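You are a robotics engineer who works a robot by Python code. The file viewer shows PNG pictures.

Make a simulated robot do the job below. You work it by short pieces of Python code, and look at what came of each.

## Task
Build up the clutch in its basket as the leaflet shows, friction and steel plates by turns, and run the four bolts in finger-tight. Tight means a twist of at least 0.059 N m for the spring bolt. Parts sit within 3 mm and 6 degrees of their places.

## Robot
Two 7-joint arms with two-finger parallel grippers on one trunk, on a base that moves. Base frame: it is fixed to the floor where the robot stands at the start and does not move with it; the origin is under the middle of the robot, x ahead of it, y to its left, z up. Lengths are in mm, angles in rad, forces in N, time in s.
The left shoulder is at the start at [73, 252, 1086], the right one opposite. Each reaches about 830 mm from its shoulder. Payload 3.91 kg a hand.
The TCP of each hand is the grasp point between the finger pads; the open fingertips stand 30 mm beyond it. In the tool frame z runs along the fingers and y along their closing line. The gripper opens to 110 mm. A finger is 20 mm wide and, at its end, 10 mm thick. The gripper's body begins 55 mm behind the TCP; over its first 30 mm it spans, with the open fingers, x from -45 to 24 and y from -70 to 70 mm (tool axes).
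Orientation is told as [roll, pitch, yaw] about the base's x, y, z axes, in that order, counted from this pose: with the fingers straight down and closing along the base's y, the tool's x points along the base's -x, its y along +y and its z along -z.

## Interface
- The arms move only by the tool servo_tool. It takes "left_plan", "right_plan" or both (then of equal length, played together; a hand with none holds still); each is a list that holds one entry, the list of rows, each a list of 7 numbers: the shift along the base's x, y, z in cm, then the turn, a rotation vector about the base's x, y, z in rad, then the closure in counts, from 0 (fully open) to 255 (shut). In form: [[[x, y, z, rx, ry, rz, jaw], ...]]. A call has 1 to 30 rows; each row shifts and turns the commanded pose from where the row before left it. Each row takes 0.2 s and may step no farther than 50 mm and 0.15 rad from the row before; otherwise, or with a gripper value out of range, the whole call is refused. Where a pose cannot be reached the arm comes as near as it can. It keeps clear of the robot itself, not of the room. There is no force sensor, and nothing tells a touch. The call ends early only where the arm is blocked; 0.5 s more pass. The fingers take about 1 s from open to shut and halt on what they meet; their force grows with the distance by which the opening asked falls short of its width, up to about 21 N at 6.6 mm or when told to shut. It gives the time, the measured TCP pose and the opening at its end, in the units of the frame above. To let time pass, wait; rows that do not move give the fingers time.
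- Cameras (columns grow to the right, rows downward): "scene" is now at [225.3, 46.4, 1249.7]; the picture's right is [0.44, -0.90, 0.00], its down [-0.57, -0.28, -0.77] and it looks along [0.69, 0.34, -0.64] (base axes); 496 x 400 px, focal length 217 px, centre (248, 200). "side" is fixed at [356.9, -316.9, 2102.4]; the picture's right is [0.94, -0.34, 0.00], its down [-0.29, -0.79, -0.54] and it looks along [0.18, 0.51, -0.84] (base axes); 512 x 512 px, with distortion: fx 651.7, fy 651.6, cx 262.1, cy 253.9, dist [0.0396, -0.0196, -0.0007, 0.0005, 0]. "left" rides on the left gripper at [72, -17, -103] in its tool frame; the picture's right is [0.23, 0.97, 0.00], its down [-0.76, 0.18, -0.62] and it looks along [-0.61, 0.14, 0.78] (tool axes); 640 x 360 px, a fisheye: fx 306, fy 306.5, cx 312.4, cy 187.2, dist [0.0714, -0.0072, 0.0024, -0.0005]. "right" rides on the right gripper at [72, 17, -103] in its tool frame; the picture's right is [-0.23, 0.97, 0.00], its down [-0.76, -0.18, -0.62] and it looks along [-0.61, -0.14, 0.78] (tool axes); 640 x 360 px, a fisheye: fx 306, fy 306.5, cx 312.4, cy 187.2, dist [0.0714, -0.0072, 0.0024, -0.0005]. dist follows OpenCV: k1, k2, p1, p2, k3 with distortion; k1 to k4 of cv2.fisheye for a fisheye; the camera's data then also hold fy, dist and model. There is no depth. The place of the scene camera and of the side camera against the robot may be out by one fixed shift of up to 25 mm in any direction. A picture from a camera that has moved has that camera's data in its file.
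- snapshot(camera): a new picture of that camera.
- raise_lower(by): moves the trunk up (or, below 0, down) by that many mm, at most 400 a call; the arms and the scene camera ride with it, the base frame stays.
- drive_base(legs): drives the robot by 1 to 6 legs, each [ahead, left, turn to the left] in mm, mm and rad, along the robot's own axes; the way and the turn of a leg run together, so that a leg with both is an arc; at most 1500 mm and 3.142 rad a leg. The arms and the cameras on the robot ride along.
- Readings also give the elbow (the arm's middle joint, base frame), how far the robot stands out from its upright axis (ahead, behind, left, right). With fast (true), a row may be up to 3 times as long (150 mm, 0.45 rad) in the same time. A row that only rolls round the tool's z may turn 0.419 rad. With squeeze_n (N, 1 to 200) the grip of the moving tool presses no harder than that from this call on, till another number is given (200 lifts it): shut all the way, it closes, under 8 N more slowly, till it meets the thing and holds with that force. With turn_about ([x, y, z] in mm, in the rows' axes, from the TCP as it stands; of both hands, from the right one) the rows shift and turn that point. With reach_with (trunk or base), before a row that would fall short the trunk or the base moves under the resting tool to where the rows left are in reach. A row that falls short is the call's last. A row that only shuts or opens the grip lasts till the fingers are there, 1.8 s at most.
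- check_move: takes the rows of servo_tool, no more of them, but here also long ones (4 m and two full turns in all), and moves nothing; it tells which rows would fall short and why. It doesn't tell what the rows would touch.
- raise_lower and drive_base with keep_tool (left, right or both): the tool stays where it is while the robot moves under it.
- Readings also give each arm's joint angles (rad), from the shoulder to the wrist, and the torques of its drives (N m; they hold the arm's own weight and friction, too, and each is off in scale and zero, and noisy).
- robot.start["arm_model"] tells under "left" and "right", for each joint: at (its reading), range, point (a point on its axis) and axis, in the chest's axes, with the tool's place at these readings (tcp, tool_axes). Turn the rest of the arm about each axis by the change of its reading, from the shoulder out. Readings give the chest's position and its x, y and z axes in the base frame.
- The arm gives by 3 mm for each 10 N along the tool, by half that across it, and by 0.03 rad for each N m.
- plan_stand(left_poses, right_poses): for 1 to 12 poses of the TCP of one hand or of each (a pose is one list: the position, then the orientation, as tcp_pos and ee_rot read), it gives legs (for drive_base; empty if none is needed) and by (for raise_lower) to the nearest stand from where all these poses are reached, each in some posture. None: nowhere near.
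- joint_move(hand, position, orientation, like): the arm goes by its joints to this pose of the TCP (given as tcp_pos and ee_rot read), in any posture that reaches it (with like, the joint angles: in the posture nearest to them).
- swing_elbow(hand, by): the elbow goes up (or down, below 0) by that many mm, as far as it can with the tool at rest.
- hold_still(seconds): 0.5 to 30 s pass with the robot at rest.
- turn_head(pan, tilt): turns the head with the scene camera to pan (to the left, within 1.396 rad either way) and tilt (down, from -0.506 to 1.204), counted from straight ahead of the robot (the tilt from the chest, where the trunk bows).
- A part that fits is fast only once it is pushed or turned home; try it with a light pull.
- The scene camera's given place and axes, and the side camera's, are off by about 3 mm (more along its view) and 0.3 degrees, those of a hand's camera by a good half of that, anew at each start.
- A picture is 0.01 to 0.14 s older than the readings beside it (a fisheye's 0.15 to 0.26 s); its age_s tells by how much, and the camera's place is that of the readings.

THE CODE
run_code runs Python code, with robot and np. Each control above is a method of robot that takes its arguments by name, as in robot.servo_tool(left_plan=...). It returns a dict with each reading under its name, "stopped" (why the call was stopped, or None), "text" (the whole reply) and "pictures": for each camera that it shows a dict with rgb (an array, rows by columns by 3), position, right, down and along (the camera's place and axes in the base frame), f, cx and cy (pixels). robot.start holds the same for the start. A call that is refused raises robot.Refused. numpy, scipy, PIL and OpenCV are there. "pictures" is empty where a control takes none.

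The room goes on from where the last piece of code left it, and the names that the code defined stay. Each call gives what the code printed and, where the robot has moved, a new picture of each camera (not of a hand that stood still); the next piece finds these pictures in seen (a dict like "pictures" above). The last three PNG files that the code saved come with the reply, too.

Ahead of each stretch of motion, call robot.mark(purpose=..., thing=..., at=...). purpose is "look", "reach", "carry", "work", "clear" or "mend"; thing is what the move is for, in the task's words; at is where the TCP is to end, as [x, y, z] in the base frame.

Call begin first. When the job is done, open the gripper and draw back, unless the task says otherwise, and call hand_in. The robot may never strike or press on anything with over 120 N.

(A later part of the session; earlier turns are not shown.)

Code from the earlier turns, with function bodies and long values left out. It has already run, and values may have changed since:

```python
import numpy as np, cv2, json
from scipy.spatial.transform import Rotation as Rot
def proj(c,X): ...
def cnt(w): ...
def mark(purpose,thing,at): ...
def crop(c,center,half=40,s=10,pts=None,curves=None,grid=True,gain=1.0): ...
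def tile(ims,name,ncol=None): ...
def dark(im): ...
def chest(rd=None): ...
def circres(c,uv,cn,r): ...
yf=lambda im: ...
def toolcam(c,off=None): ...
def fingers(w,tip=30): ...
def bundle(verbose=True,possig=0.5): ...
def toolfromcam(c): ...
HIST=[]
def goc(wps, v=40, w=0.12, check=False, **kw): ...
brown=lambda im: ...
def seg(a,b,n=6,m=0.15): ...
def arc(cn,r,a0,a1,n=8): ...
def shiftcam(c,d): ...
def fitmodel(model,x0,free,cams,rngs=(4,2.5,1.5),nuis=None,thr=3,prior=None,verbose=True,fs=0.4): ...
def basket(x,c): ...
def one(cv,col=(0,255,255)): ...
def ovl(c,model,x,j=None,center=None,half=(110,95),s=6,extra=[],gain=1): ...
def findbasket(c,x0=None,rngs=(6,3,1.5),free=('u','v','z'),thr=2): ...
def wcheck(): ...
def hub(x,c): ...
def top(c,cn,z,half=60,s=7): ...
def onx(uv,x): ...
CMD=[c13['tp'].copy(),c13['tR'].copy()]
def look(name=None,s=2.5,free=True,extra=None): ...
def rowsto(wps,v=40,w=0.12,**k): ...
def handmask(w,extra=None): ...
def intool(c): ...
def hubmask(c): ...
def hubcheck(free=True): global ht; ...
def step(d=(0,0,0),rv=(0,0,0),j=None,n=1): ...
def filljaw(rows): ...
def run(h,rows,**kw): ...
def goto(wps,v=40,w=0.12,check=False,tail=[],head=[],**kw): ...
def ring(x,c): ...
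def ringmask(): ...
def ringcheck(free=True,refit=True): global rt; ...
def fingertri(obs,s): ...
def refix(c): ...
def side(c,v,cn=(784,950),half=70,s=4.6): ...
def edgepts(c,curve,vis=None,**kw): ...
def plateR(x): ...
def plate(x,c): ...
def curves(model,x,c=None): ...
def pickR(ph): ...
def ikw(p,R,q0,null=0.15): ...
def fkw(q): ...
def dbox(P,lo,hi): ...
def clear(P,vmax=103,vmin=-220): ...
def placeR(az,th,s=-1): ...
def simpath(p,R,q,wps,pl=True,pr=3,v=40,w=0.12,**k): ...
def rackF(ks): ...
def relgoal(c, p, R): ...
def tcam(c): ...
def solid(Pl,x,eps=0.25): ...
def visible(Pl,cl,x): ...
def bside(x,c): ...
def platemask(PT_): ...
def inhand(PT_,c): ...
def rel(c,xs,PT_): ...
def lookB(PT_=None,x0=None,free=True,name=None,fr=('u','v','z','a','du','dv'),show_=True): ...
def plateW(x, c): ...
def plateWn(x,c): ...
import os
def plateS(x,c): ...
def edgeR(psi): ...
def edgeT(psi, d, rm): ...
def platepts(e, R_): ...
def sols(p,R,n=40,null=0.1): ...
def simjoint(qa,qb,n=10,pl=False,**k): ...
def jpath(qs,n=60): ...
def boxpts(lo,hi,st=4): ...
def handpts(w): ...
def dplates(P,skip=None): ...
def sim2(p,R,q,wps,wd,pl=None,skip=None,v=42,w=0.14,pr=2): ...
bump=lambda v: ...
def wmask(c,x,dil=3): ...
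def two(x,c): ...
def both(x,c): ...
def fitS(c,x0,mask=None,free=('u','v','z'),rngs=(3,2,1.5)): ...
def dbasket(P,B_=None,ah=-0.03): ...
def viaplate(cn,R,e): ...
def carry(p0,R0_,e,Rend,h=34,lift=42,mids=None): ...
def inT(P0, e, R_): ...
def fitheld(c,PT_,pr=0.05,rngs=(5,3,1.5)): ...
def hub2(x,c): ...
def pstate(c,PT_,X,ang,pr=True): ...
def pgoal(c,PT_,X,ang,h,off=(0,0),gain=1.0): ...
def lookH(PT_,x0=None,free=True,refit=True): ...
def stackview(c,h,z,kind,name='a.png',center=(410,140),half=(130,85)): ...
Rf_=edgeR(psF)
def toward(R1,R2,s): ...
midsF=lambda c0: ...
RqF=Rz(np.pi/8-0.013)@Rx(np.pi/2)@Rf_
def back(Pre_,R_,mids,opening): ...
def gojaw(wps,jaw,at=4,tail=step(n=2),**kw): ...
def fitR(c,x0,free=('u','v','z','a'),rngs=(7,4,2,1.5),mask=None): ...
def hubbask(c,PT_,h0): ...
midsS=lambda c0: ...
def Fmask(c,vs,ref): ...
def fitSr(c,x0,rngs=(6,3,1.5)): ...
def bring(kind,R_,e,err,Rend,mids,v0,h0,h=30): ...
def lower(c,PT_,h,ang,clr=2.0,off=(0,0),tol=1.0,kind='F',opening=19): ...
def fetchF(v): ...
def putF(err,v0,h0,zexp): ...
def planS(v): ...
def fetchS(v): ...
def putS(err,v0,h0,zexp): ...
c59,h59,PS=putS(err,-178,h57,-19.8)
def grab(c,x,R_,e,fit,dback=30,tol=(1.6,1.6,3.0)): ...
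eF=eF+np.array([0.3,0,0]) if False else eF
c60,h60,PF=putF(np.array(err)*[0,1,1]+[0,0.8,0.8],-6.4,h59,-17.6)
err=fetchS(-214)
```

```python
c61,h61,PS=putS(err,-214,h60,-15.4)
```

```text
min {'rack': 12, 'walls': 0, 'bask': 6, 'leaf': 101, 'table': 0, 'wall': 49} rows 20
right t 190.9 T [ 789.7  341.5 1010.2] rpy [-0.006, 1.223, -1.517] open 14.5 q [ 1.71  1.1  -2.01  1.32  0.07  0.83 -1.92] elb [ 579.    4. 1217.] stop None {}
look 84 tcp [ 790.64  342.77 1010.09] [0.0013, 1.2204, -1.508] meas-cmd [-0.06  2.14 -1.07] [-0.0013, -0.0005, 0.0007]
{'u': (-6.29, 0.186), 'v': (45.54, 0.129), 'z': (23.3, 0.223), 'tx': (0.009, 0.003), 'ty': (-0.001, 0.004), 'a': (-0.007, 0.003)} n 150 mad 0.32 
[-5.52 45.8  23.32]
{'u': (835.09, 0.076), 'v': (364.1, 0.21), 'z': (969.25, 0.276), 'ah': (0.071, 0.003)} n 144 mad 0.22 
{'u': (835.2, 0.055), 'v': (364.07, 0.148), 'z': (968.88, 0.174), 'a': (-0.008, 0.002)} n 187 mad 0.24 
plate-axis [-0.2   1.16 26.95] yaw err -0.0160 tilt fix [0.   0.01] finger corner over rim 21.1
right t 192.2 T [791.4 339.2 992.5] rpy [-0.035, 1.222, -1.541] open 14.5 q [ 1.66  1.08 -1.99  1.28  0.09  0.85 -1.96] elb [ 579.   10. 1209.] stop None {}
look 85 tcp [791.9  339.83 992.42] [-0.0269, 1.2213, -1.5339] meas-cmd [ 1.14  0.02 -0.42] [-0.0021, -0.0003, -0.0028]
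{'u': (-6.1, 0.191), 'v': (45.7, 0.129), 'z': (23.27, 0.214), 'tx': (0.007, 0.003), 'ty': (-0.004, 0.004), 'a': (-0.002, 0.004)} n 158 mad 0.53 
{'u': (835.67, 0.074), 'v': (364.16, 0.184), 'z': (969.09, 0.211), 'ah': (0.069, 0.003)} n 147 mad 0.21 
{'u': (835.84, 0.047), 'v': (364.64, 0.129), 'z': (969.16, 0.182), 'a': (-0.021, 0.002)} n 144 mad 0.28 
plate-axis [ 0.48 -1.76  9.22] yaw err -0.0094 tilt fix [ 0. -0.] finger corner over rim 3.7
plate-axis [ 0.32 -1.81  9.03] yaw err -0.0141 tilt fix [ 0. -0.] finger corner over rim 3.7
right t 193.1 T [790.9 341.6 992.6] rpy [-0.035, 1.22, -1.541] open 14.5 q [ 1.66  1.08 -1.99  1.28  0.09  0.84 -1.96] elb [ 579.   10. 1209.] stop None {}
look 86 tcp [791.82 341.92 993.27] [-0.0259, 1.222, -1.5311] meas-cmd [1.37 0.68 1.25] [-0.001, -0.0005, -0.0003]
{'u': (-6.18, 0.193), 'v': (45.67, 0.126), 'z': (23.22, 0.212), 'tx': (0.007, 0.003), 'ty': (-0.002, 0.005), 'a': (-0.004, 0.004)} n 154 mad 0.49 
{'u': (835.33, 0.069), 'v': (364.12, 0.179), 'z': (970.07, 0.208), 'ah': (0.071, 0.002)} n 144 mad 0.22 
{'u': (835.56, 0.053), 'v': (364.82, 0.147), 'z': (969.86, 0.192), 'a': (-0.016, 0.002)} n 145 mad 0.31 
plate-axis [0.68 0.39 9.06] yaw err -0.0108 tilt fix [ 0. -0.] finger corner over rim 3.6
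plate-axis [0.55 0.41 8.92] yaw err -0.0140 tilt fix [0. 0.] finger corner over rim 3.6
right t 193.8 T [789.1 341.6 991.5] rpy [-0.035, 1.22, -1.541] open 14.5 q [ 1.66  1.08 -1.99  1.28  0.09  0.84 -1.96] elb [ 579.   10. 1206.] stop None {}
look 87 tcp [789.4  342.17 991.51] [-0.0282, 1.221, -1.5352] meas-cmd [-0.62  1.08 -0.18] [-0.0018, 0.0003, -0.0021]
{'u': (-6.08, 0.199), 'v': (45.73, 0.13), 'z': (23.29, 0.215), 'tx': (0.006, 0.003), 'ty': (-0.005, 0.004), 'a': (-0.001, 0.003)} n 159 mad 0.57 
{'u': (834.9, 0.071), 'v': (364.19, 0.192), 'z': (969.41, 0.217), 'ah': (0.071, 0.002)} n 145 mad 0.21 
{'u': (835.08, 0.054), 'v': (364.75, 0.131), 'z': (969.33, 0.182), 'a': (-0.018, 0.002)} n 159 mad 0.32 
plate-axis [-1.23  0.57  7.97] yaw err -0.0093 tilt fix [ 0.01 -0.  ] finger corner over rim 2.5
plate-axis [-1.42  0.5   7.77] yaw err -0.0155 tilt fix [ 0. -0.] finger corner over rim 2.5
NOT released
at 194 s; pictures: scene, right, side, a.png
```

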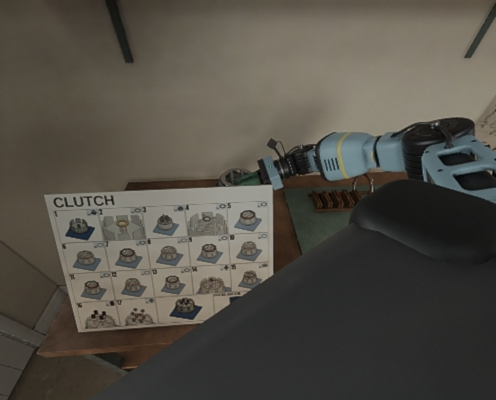

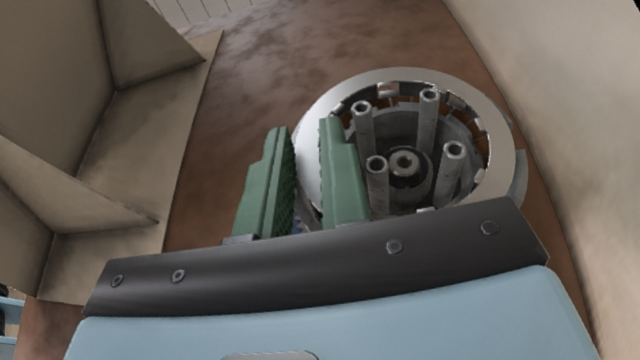

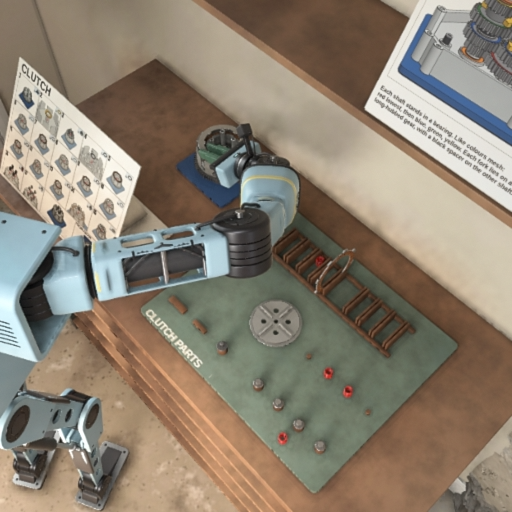

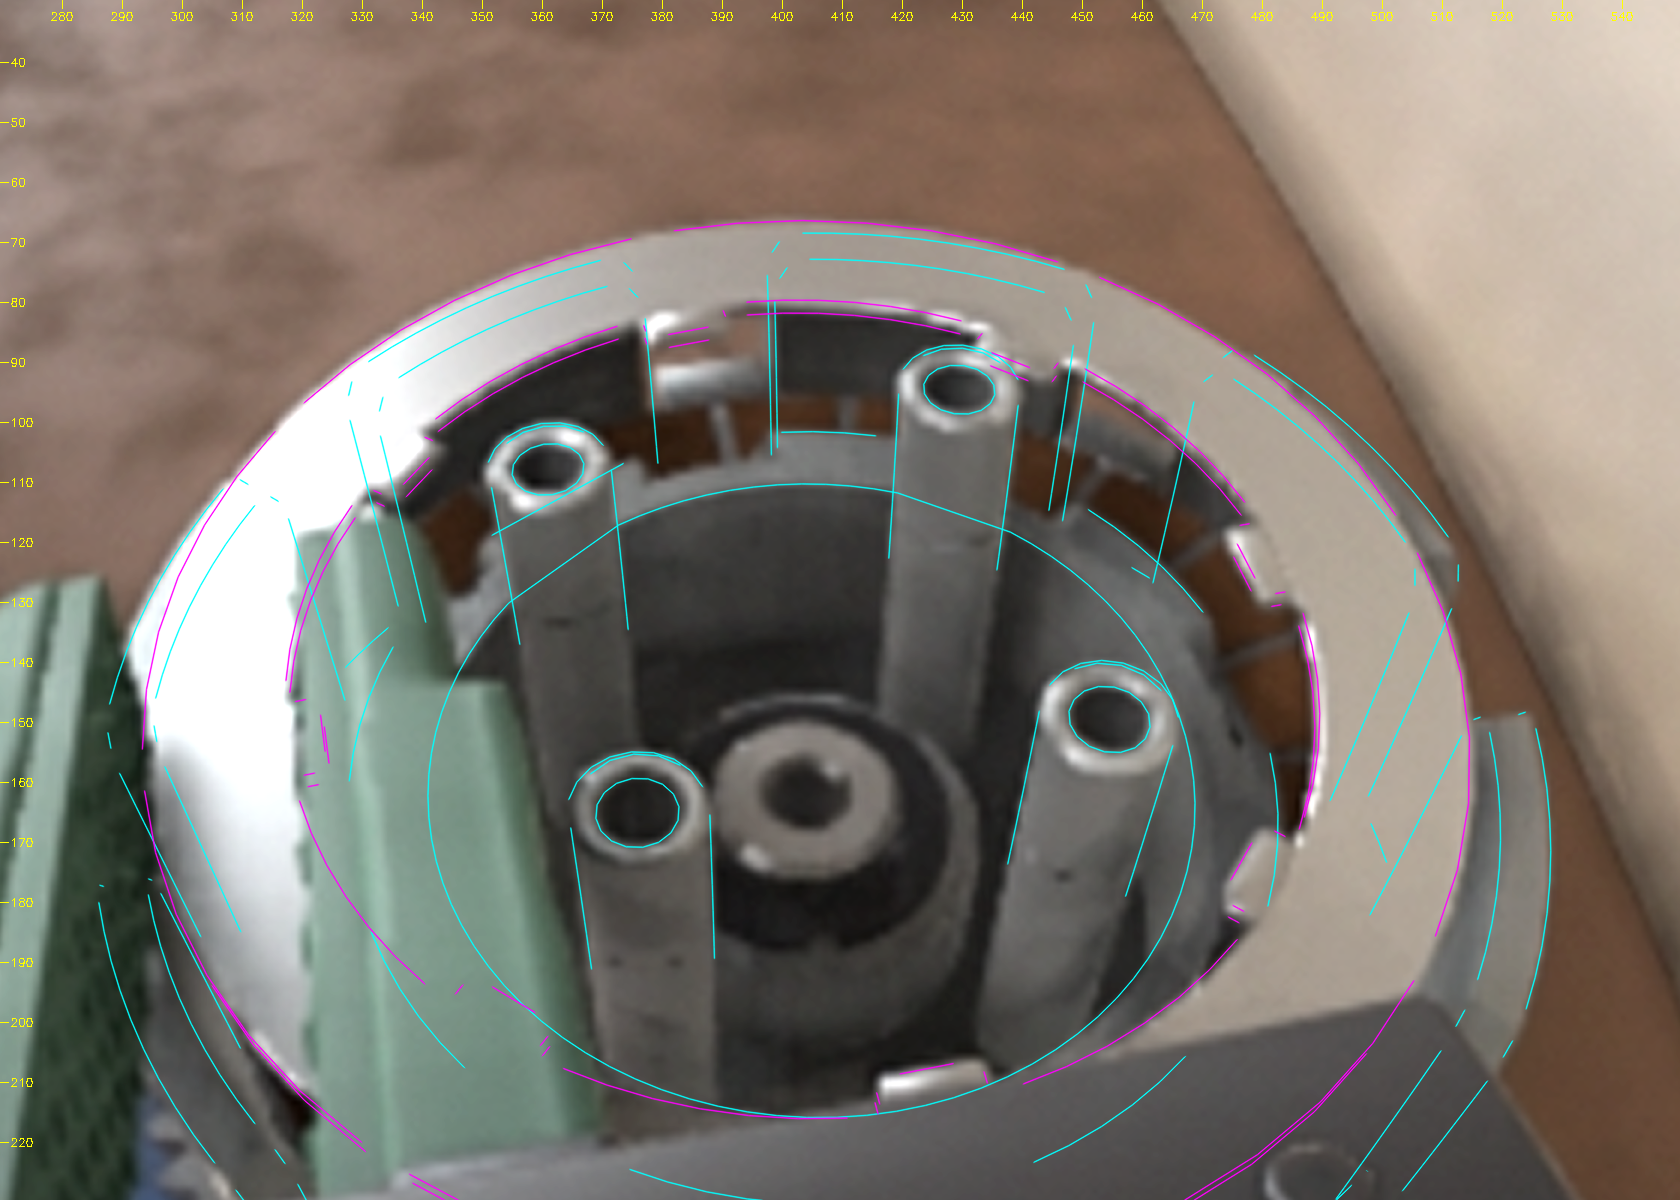

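```python
r=run('right',step([0.8,-0.45,0])+step(n=2))
c1=look(); P1=fitheld(c1,PS,rngs=(2,1.5)); h1,b1=hubbask(c1,P1,h61); d1,_,_=pstate(c1,P1,h1,h1['ah']); d0,_,_=pstate(c1,PS,h1,h1['ah']); e=(d0+d1)[:2]/2-[-0.3,0]
if np.linalg.norm(e)<0.85:
    mark('clear','steel plate',CMD[0]); run('right',step(j=cnt(18)))
    c61=look(free=False); h61,b2=hubbask(c61,None,h1); stackview(c61,h61,-15.4,'S',center=(410,130),half=(140,100))
else: print('not released')
```

```text
right t 194.6 T [789.6 341.3 991.1] rpy [-0.035, 1.22, -1.541] open 14.5 q [ 1.66  1.08 -1.99  1.28  0.09  0.84 -1.96] elb [ 579.   10. 1206.] stop None {}
look 88 tcp [790.34 340.85 990.95] [-0.0223, 1.2207, -1.5295] meas-cmd [-0.32 -0.07 -0.69] [-0.0016, -0.0018, -0.0016]
{'u': (-6.1, 0.191), 'v': (45.73, 0.129), 'z': (23.18, 0.211), 'tx': (0.004, 0.003), 'ty': (-0.004, 0.004), 'a': (-0.001, 0.003)} n 159 mad 0.52 
{'u': (834.9, 0.071), 'v': (363.78, 0.183), 'z': (968.08, 0.207), 'ah': (0.07, 0.002)} n 146 mad 0.21 
{'u': (835.09, 0.05), 'v': (364.3, 0.127), 'z': (967.95, 0.17), 'a': (-0.017, 0.002)} n 148 mad 0.26 
plate-axis [-0.25 -0.45  8.85] yaw err -0.0087 tilt fix [ 0. -0.] finger corner over rim 3.2
plate-axis [-0.45 -0.41  8.62] yaw err -0.0149 tilt fix [0. 0.] finger corner over rim 3.2
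right t 195.6 T [789.3 341.4 991.4] rpy [-0.034, 1.224, -1.539] open 18.3 q [ 1.66  1.08 -1.99  1.28  0.09  0.84 -1.96] elb [ 579.   10. 1206.] stop None {}
look 89 tcp [790.09 341.01 991.27] [-0.0212, 1.2211, -1.5283] meas-cmd [-0.49  0.11 -0.2 ] [-0.0009, -0.0018, -0.0012]
{'u': (834.62, 0.076), 'v': (363.08, 0.178), 'z': (969.23, 0.204), 'ah': (0.074, 0.003)} n 151 mad 0.23 
{'u': (834.75, 0.042), 'v': (363.47, 0.093), 'z': (968.74, 0.089), 'a': (-0.008, 0.001)} n 330 mad 0.24
at 196 s; pictures: scene, right, side, a.png
```

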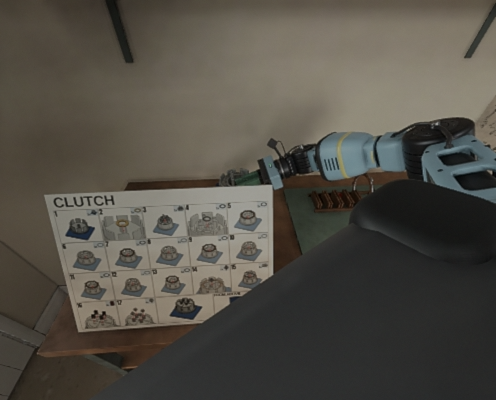

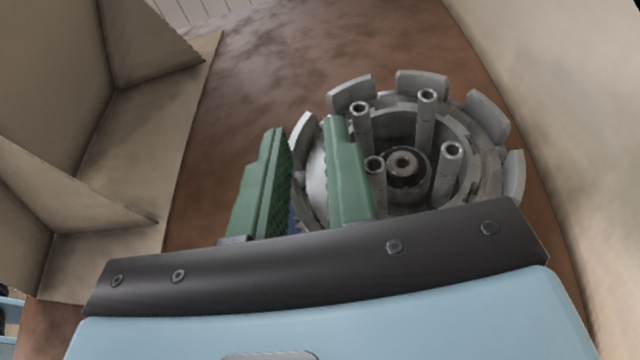

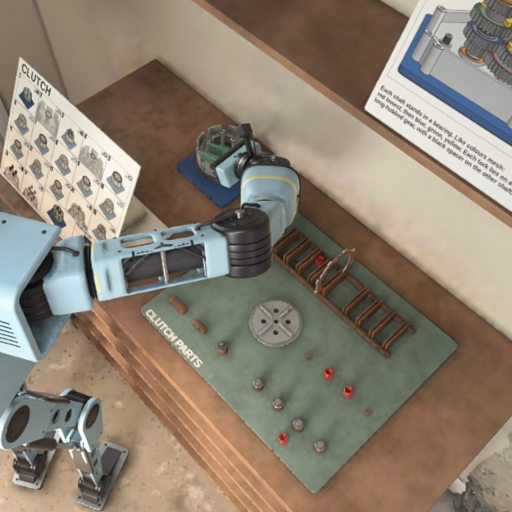

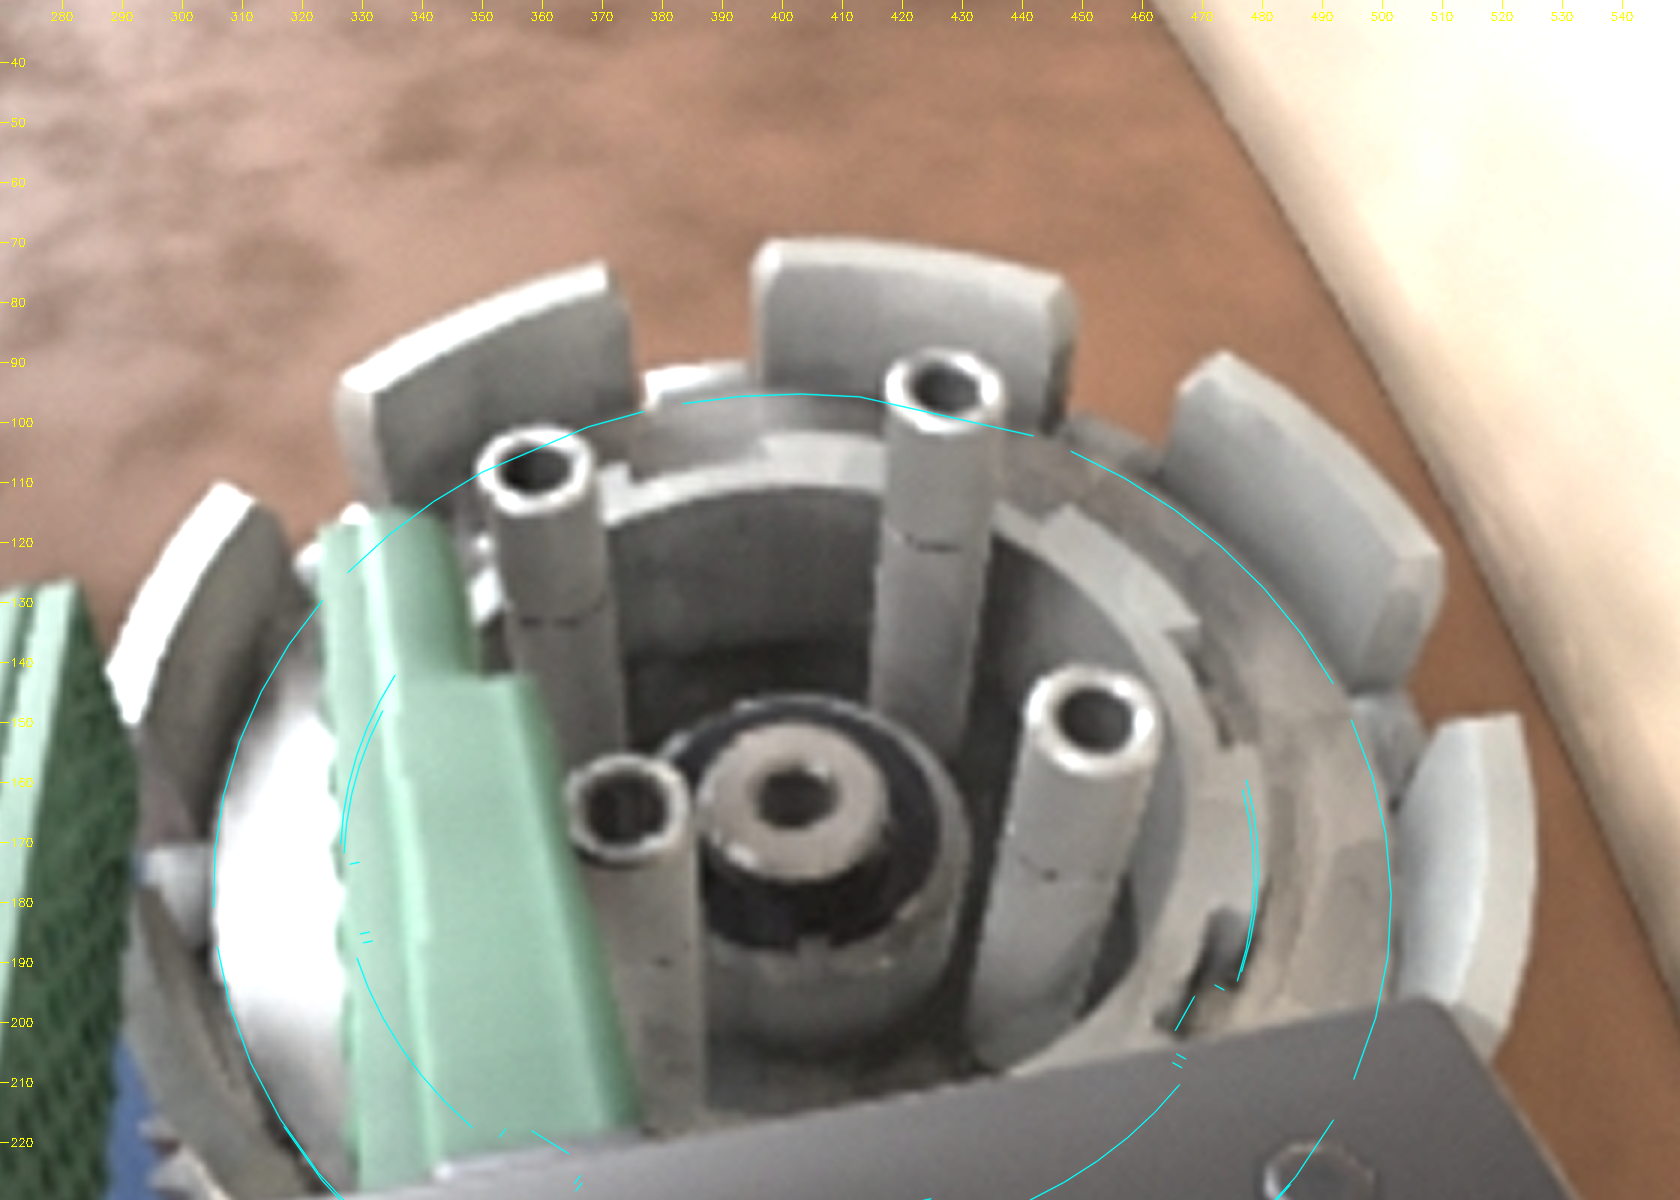

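```python
err=fetchF(-42.4)
```

```text
min {'rack': 20, 'walls': 50, 'bask': 0, 'leaf': 99, 'table': 81, 'wall': 79} rows 16
right t 199.4 T [ 735.3    3.8 1001.9] rpy [0.0, -0.604, -1.568] open 24.5 q [ 2.1   1.42 -2.19  1.73 -1.97  1.72 -0.72] elb [ 512.  -84. 1250.] stop None {}
look 90 tcp [ 734.76    3.41 1001.64] [-0.0006, -0.6055, -1.5674] meas-cmd [ 0.56 -1.4  -0.56] [0.0054, 0.0005, 0.003]
{'u': (782.39, 0.085), 'v': (-44.04, 0.232), 'z': (948.76, 0.098), 'a': (0.391, 0.002)} n 155 mad 0.46 
right t 200.9 T [732.1 -23.3 968.8] rpy [-0.002, -0.611, -1.577] open 24.5 q [ 1.98  1.46 -2.13  1.7  -2.02  1.65 -0.74] elb [ 506.  -90. 1237.] stop None {}
look 91 tcp [733.62 -24.21 968.37] [-0.0021, -0.6107, -1.5742] meas-cmd [ 0.75 -1.42  1.35] [0.0002, 0.0017, -0.0046]
{'u': (783.33, 0.067), 'v': (-44.64, 0.168), 'z': (947.96, 0.084), 'a': (0.394, 0.001)} n 103 mad 0.37 
error [ 0.73 -0.3  -3.48]
right t 201.9 T [733.9 -22.6 966.1] rpy [-0.001, -0.613, -1.575] open 11.2 q [ 1.97  1.46 -2.14  1.69 -2.02  1.64 -0.73] elb [ 507.  -87. 1237.] stop None {}
look 92 tcp [734.27 -24.69 964.96] [-0.0022, -0.6131, -1.5737] meas-cmd [ 0.59 -1.29  0.57] [-0.0023, 0.0015, -0.0033]
at 202 s; pictures: scene, right, side, b.png, a.png
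```

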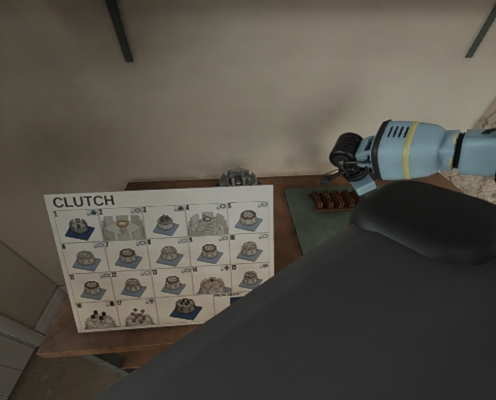

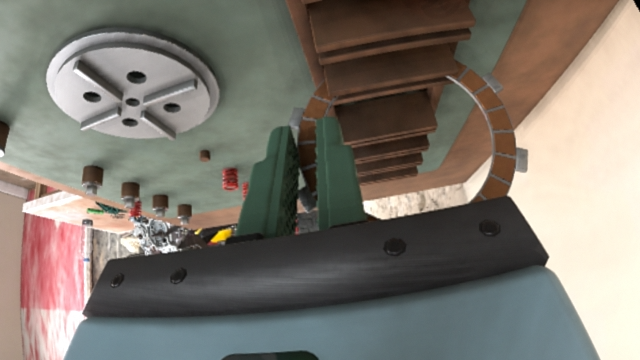

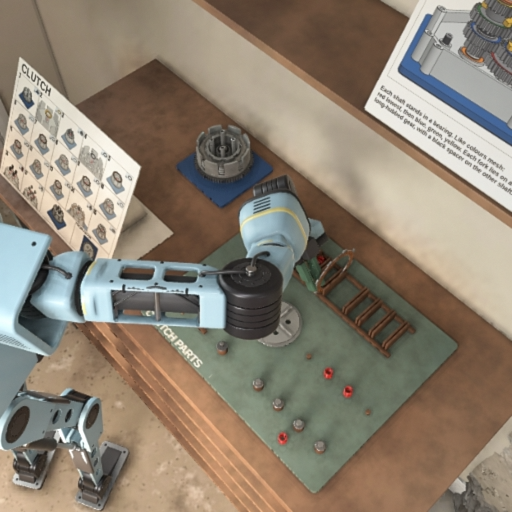

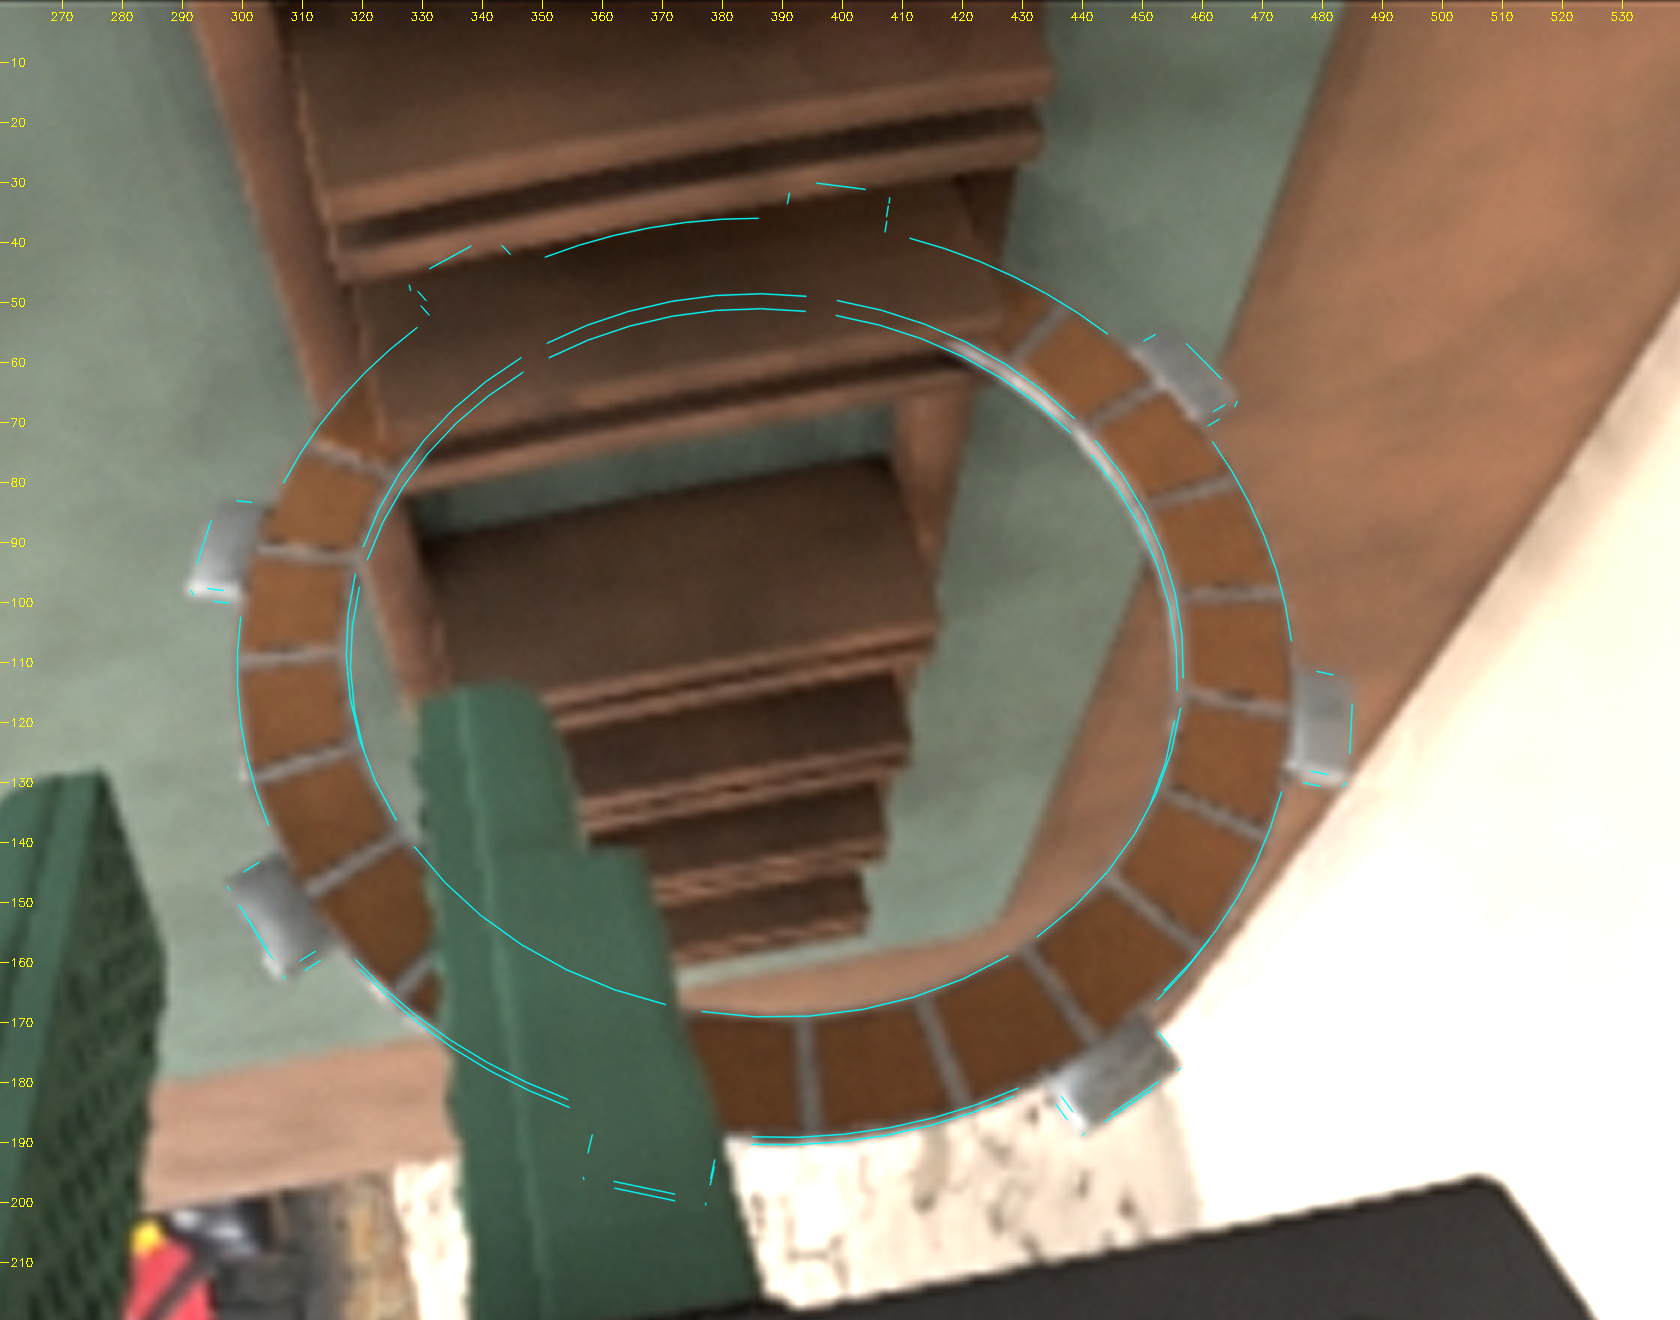

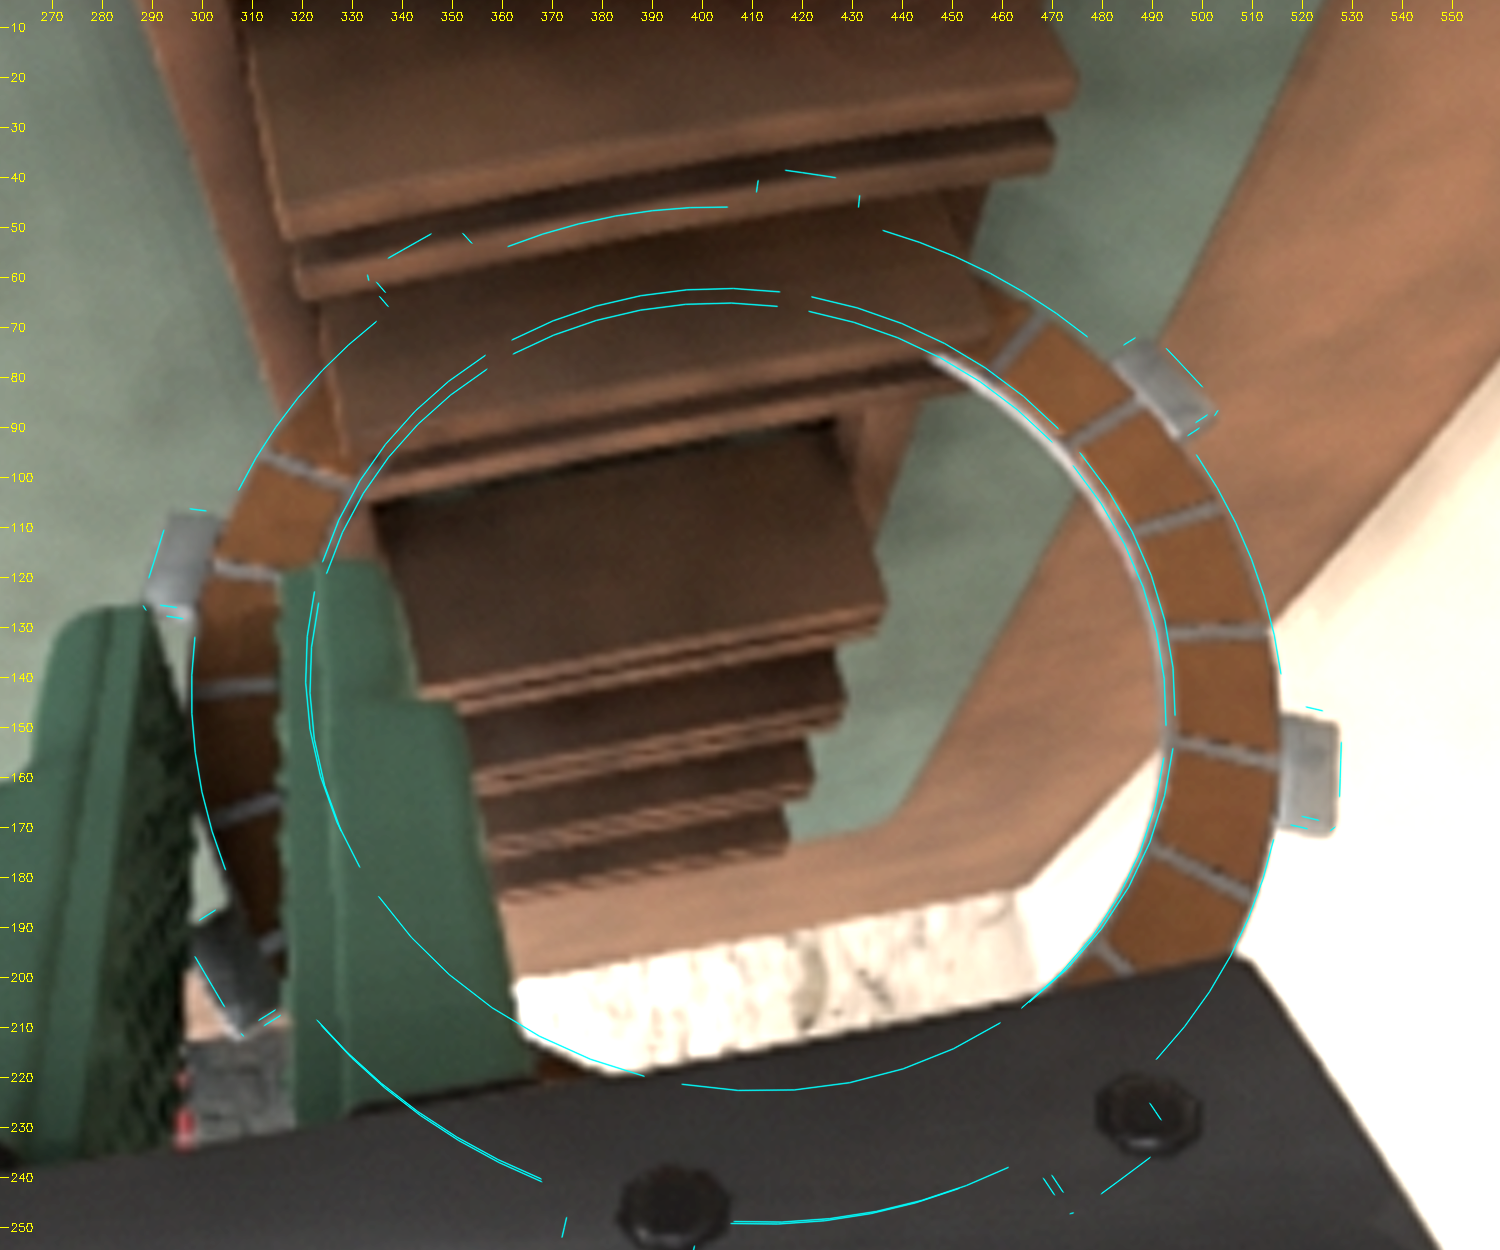

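```python
def putF(err,v0,h0,zexp):
    c,P_,h=bring('F',Rf_,eF,err,RqF,midsF,v0,h0,h=30)
    d,dR,f=pstate(c,P_,h,-0.011,False)
    if P_['_mad']>0.5 or h['_mad']>0.35 or np.linalg.norm(Rot.from_matrix(dR).as_rotvec())>0.08: print('check!'); return c,h,P_
    c,h,ok=lower(c,P_,h,-0.011,tol=1.45,opening=19.5)
    if ok: stackview(c,h,zexp,'F',center=(410,130),half=(140,100))
    return c,h,P_
c62,h62,PF=putF(np.array([0.5,0.3,0.3]),-42.4,h61,-13.2)
```

```text
right t 206.0 T [ 792.3  329.7 1017. ] rpy [-0.008, 0.957, -1.201] open 11.1 q [ 1.7   1.01 -1.8   1.12 -0.46  1.2  -1.67] elb [ 593.   37. 1217.] stop None {}
look 93 tcp [ 792.45  330.09 1017.38] [-0.0045, 0.9597, -1.1985] meas-cmd [-3.56  0.14 -0.22] [-0.0012, 0.0023, -0.0037]
{'u': (-6.5, 0.119), 'v': (48.88, 0.128), 'z': (24.47, 0.166), 'tx': (-0.016, 0.005), 'ty': (-0.005, 0.004), 'a': (0.399, 0.002)} n 150 mad 0.28 
[-6.57 48.8  24.79]
{'u': (833.86, 0.05), 'v': (363.74, 0.126), 'z': (969.73, 0.238), 'ah': (0.072, 0.002)} n 174 mad 0.2 
{'u': (833.92, 0.045), 'v': (363.8, 0.13), 'z': (969.3, 0.241), 'a': (-0.025, 0.002)} n 221 mad 0.32 
plate-axis [-1.98 -0.54 28.15] yaw err 0.0144 tilt fix [ 0.01 -0.02] finger corner over rim 22.3
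right t 207.3 T [795.9 329.9 995.2] rpy [0.027, 0.964, -1.175] open 11.1 q [ 1.64  0.98 -1.78  1.07 -0.45  1.19 -1.74] elb [ 595.   42. 1202.] stop None {}
look 94 tcp [795.9  331.07 994.57] [0.0266, 0.9654, -1.1727] meas-cmd [-0.88  0.74 -1.7 ] [-0.0003, 0.0035, -0.0023]
{'u': (-6.58, 0.138), 'v': (48.4, 0.155), 'z': (24.93, 0.198), 'tx': (0.004, 0.006), 'ty': (-0.007, 0.004), 'a': (0.389, 0.003)} n 141 mad 0.3 
{'u': (834.46, 0.046), 'v': (364.33, 0.099), 'z': (968.85, 0.174), 'ah': (0.073, 0.002)} n 179 mad 0.18 
{'u': (834.55, 0.04), 'v': (364.48, 0.11), 'z': (969.36, 0.191), 'a': (-0.021, 0.002)} n 164 mad 0.22 
plate-axis [0.57 0.22 6.86] yaw err 0.0008 tilt fix [-0.01  0.02] finger corner over rim 0.2
plate-axis [1.14 0.09 7.2 ] yaw err 0.0111 tilt fix [-0. -0.] finger corner over rim 0.2
right t 208.0 T [795.8 330.7 994.5] rpy [0.027, 0.967, -1.174] open 18.7 q [ 1.65  0.98 -1.78  1.07 -0.44  1.19 -1.74] elb [ 595.   42. 1202.] stop None {}
look 95 tcp [797.23 330.51 994.79] [0.0292, 0.9664, -1.1707] meas-cmd [ 0.67 -0.   -1.05] [0.0012, 0.0018, -0.0019]
{'u': (836.24, 0.052), 'v': (364.04, 0.12), 'z': (968.44, 0.201), 'ah': (0.072, 0.002)} n 158 mad 0.16 
{'u': (836.24, 0.035), 'v': (364.15, 0.058), 'z': (967.94, 0.094), 'a': (-0.009, 0.001)} n 388 mad 0.33
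at 208 s; pictures: scene, right, side, a.png
```

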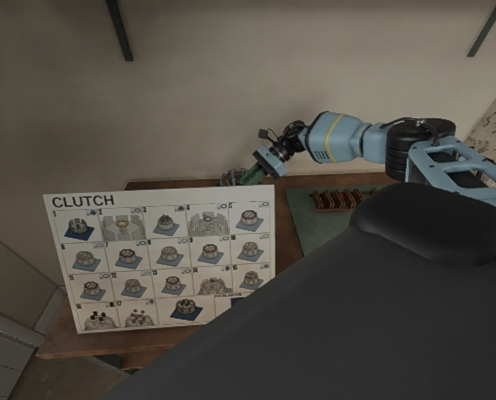

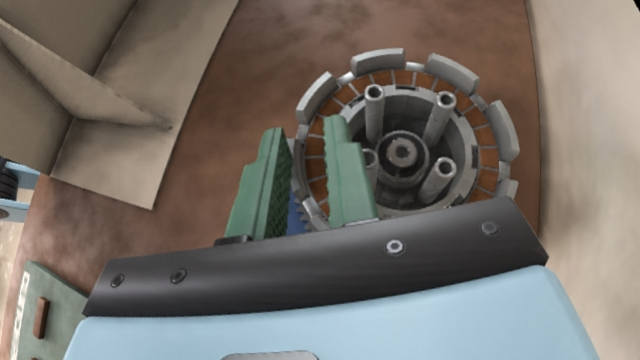

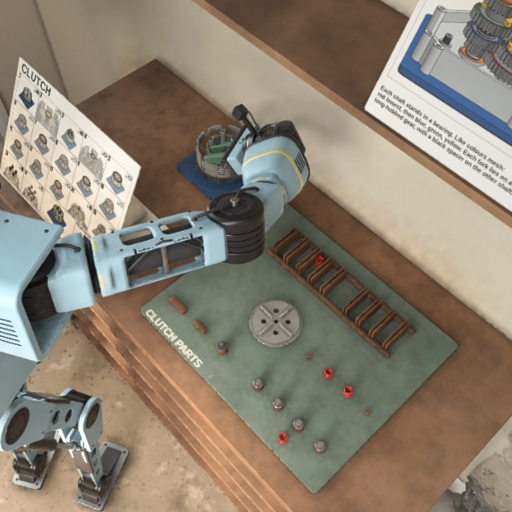

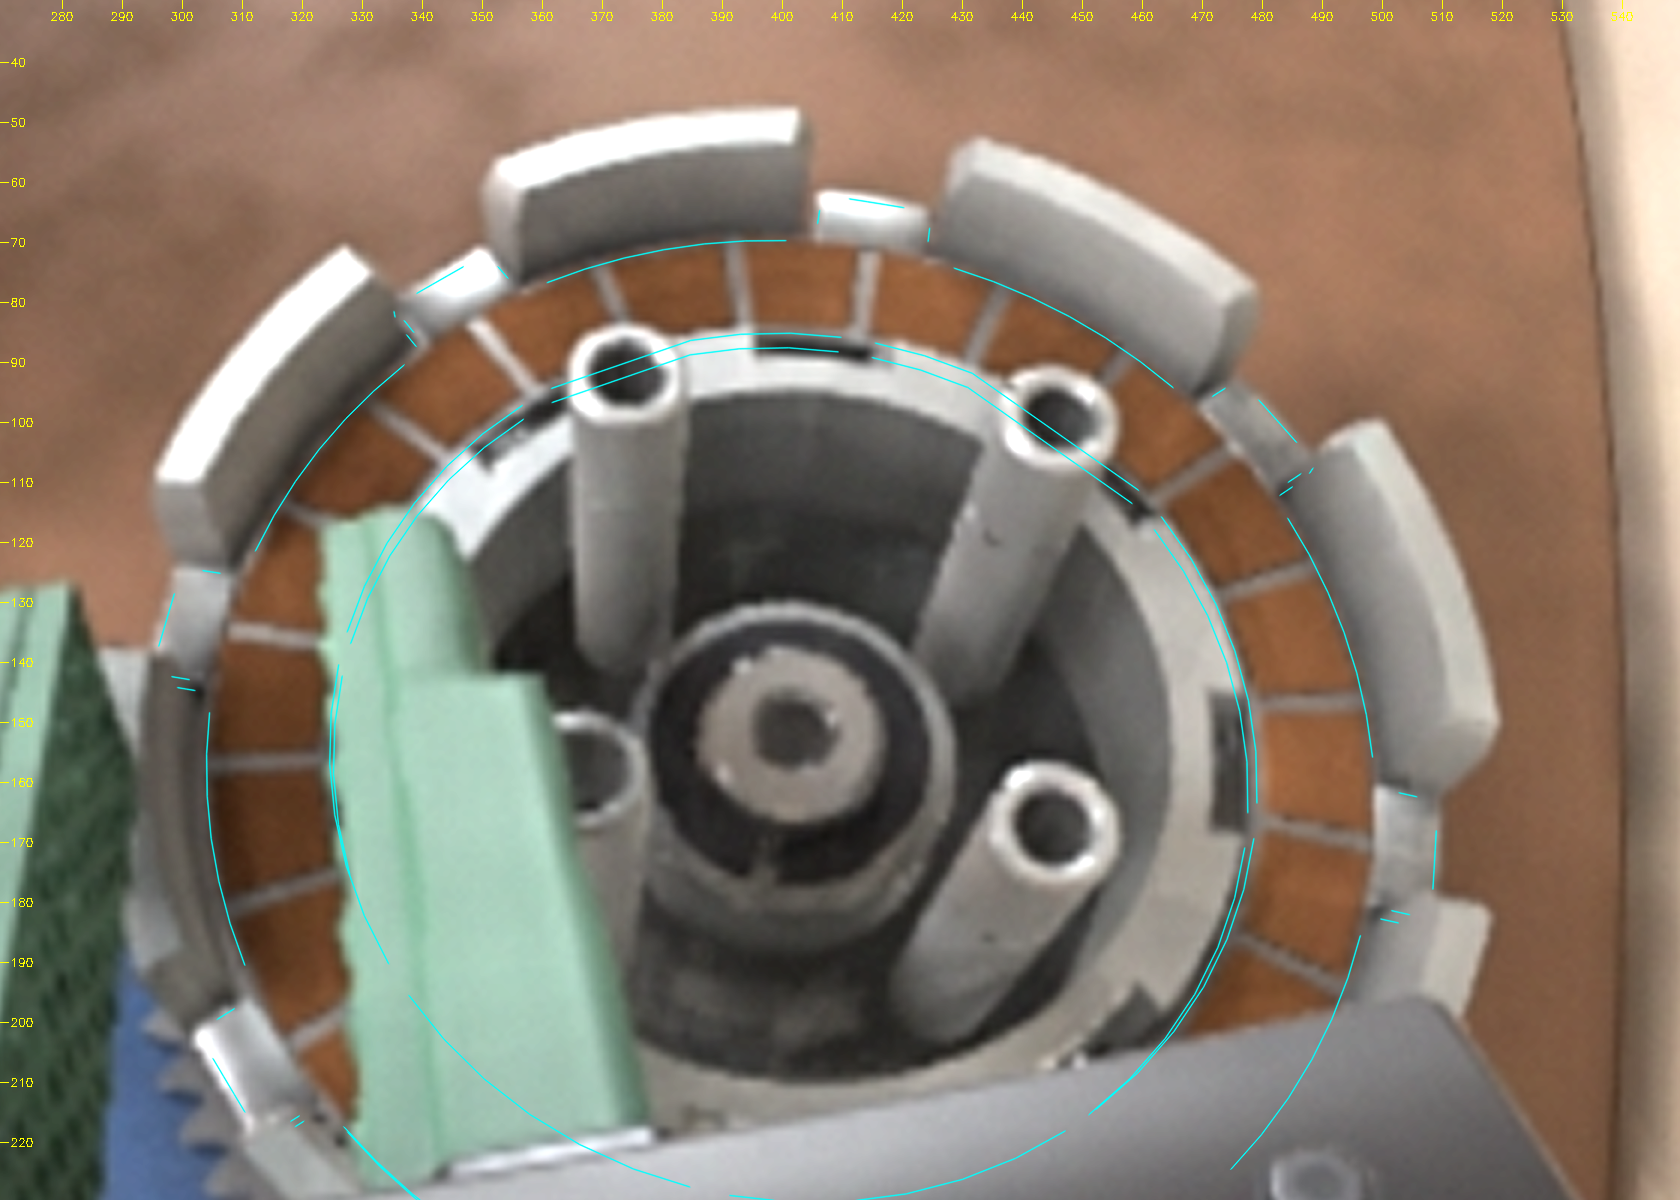

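```python
L=[(k,v['rgb'].shape,np.round(v['position']).tolist()) for k,v in globals().items() if isinstance(v,dict) and 'rgb' in v and 'position' in v and not (k[0]=='c' and k[1:].isdigit())]; print(L)
print(os.listdir('.'))
Pp_=np.array([514.5,6.2,912]); ims=[]
for i,c in enumerate(HIST):
    d=Pp_-c['position']; q=proj(c,Pp_[None])[0]
    if d@c['along']>0 and 12<q[0]<628 and 15<q[1]<345 and (c.get('mask') is None or c['mask'][int(q[1]),int(q[0])]==0) and np.linalg.norm(d)<330:
        print(i,c['position'].round(),round(np.linalg.norm(d)),q.round()); ims.append(crop(c,q,int(306*26/np.linalg.norm(d)),max(4,int(np.linalg.norm(d)/33)),gain=1.3))
tile(ims[:12],'a.png',4)
```

```text
[('c', (360, 640, 3), [811.0, 281.0, 1117.0]), ('t', (360, 640, 3), [-73.0, 20.0, 104.0]), ('s', (512, 512, 3), [201.0, -433.0, 2102.0]), ('S_floor', (400, 496, 3), [186.0, -49.0, 1206.0]), ('R1', (360, 640, 3), [465.0, -213.0, 1182.0]), ('S_leaf', (400, 496, 3), [183.0, 40.0, 1265.0]), ('L1', (360, 640, 3), [282.0, 526.0, 1123.0]), ('S2', (512, 512, 3), [201.0, -433.0, 2102.0]), ('L2', (360, 640, 3), [279.0, 535.0, 1147.0]), ('R2', (360, 640, 3), [552.0, -265.0, 1071.0]), ('R1f', (360, 640, 3), [464.0, -209.0, 1182.0]), ('R2f', (360, 640, 3), [552.0, -262.0, 1071.0]), ('TC', (360, 640, 3), [72.0, 16.0, -104.0]), ('cc', (360, 640, 3), [756.0, 8.0, 1030.0]), ('TCf', (360, 640, 3), [73.0, 20.0, -104.0]), ('l0', (360, 640, 3), [426.0, 219.0, 1291.0]), ('r0', (360, 640, 3), [287.0, -75.0, 1267.0]), ('s1', (400, 496, 3), [176.0, -60.0, 1201.0]), ('cj', (360, 640, 3), [565.0, 138.0, 1099.0]), ('d2', (512, 512, 3), [195.0, -445.0, 2097.0]), ('sc0', (400, 496, 3), [216.0, -58.0, 1242.0]), ('sd38', (512, 512, 3), [201.0, -433.0, 2102.0]), ('sf', (512, 512, 3), [195.0, -445.0, 2097.0]), ('cS', (360, 640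, 3), [757.0, 31.0, 1082.0])]
['now.json', '.link', 'a2.png', '.new', 'a.png', '.mark', 'c.png', '.shown', 'printed.txt', 'pics', 'b.png']
19 [ 444.   96. 1046.] 176 [183. 163.]
20 [ 443.   97. 1031.] 166 [175. 182.]
21 [ 442.   97. 1029.] 165 [174. 185.]
47 [ 754.  202. 1006.] 323 [ 90. 193.]
48 [ 753.  202. 1006.] 323 [ 90. 193.]
60 [ 755.  168. 1010.] 306 [ 61. 180.]
61 [ 756.  167. 1008.] 306 [ 63. 182.]
74 [ 753.  160. 1045.] 313 [ 60. 139.]
75 [ 752.  131. 1010.] 286 [ 27. 165.]
76 [ 752.  131. 1010.] 286 [ 27. 165.]
90 [ 754.  123. 1046.] 298 [ 26. 122.]
at 208 s; pictures: a.png
```

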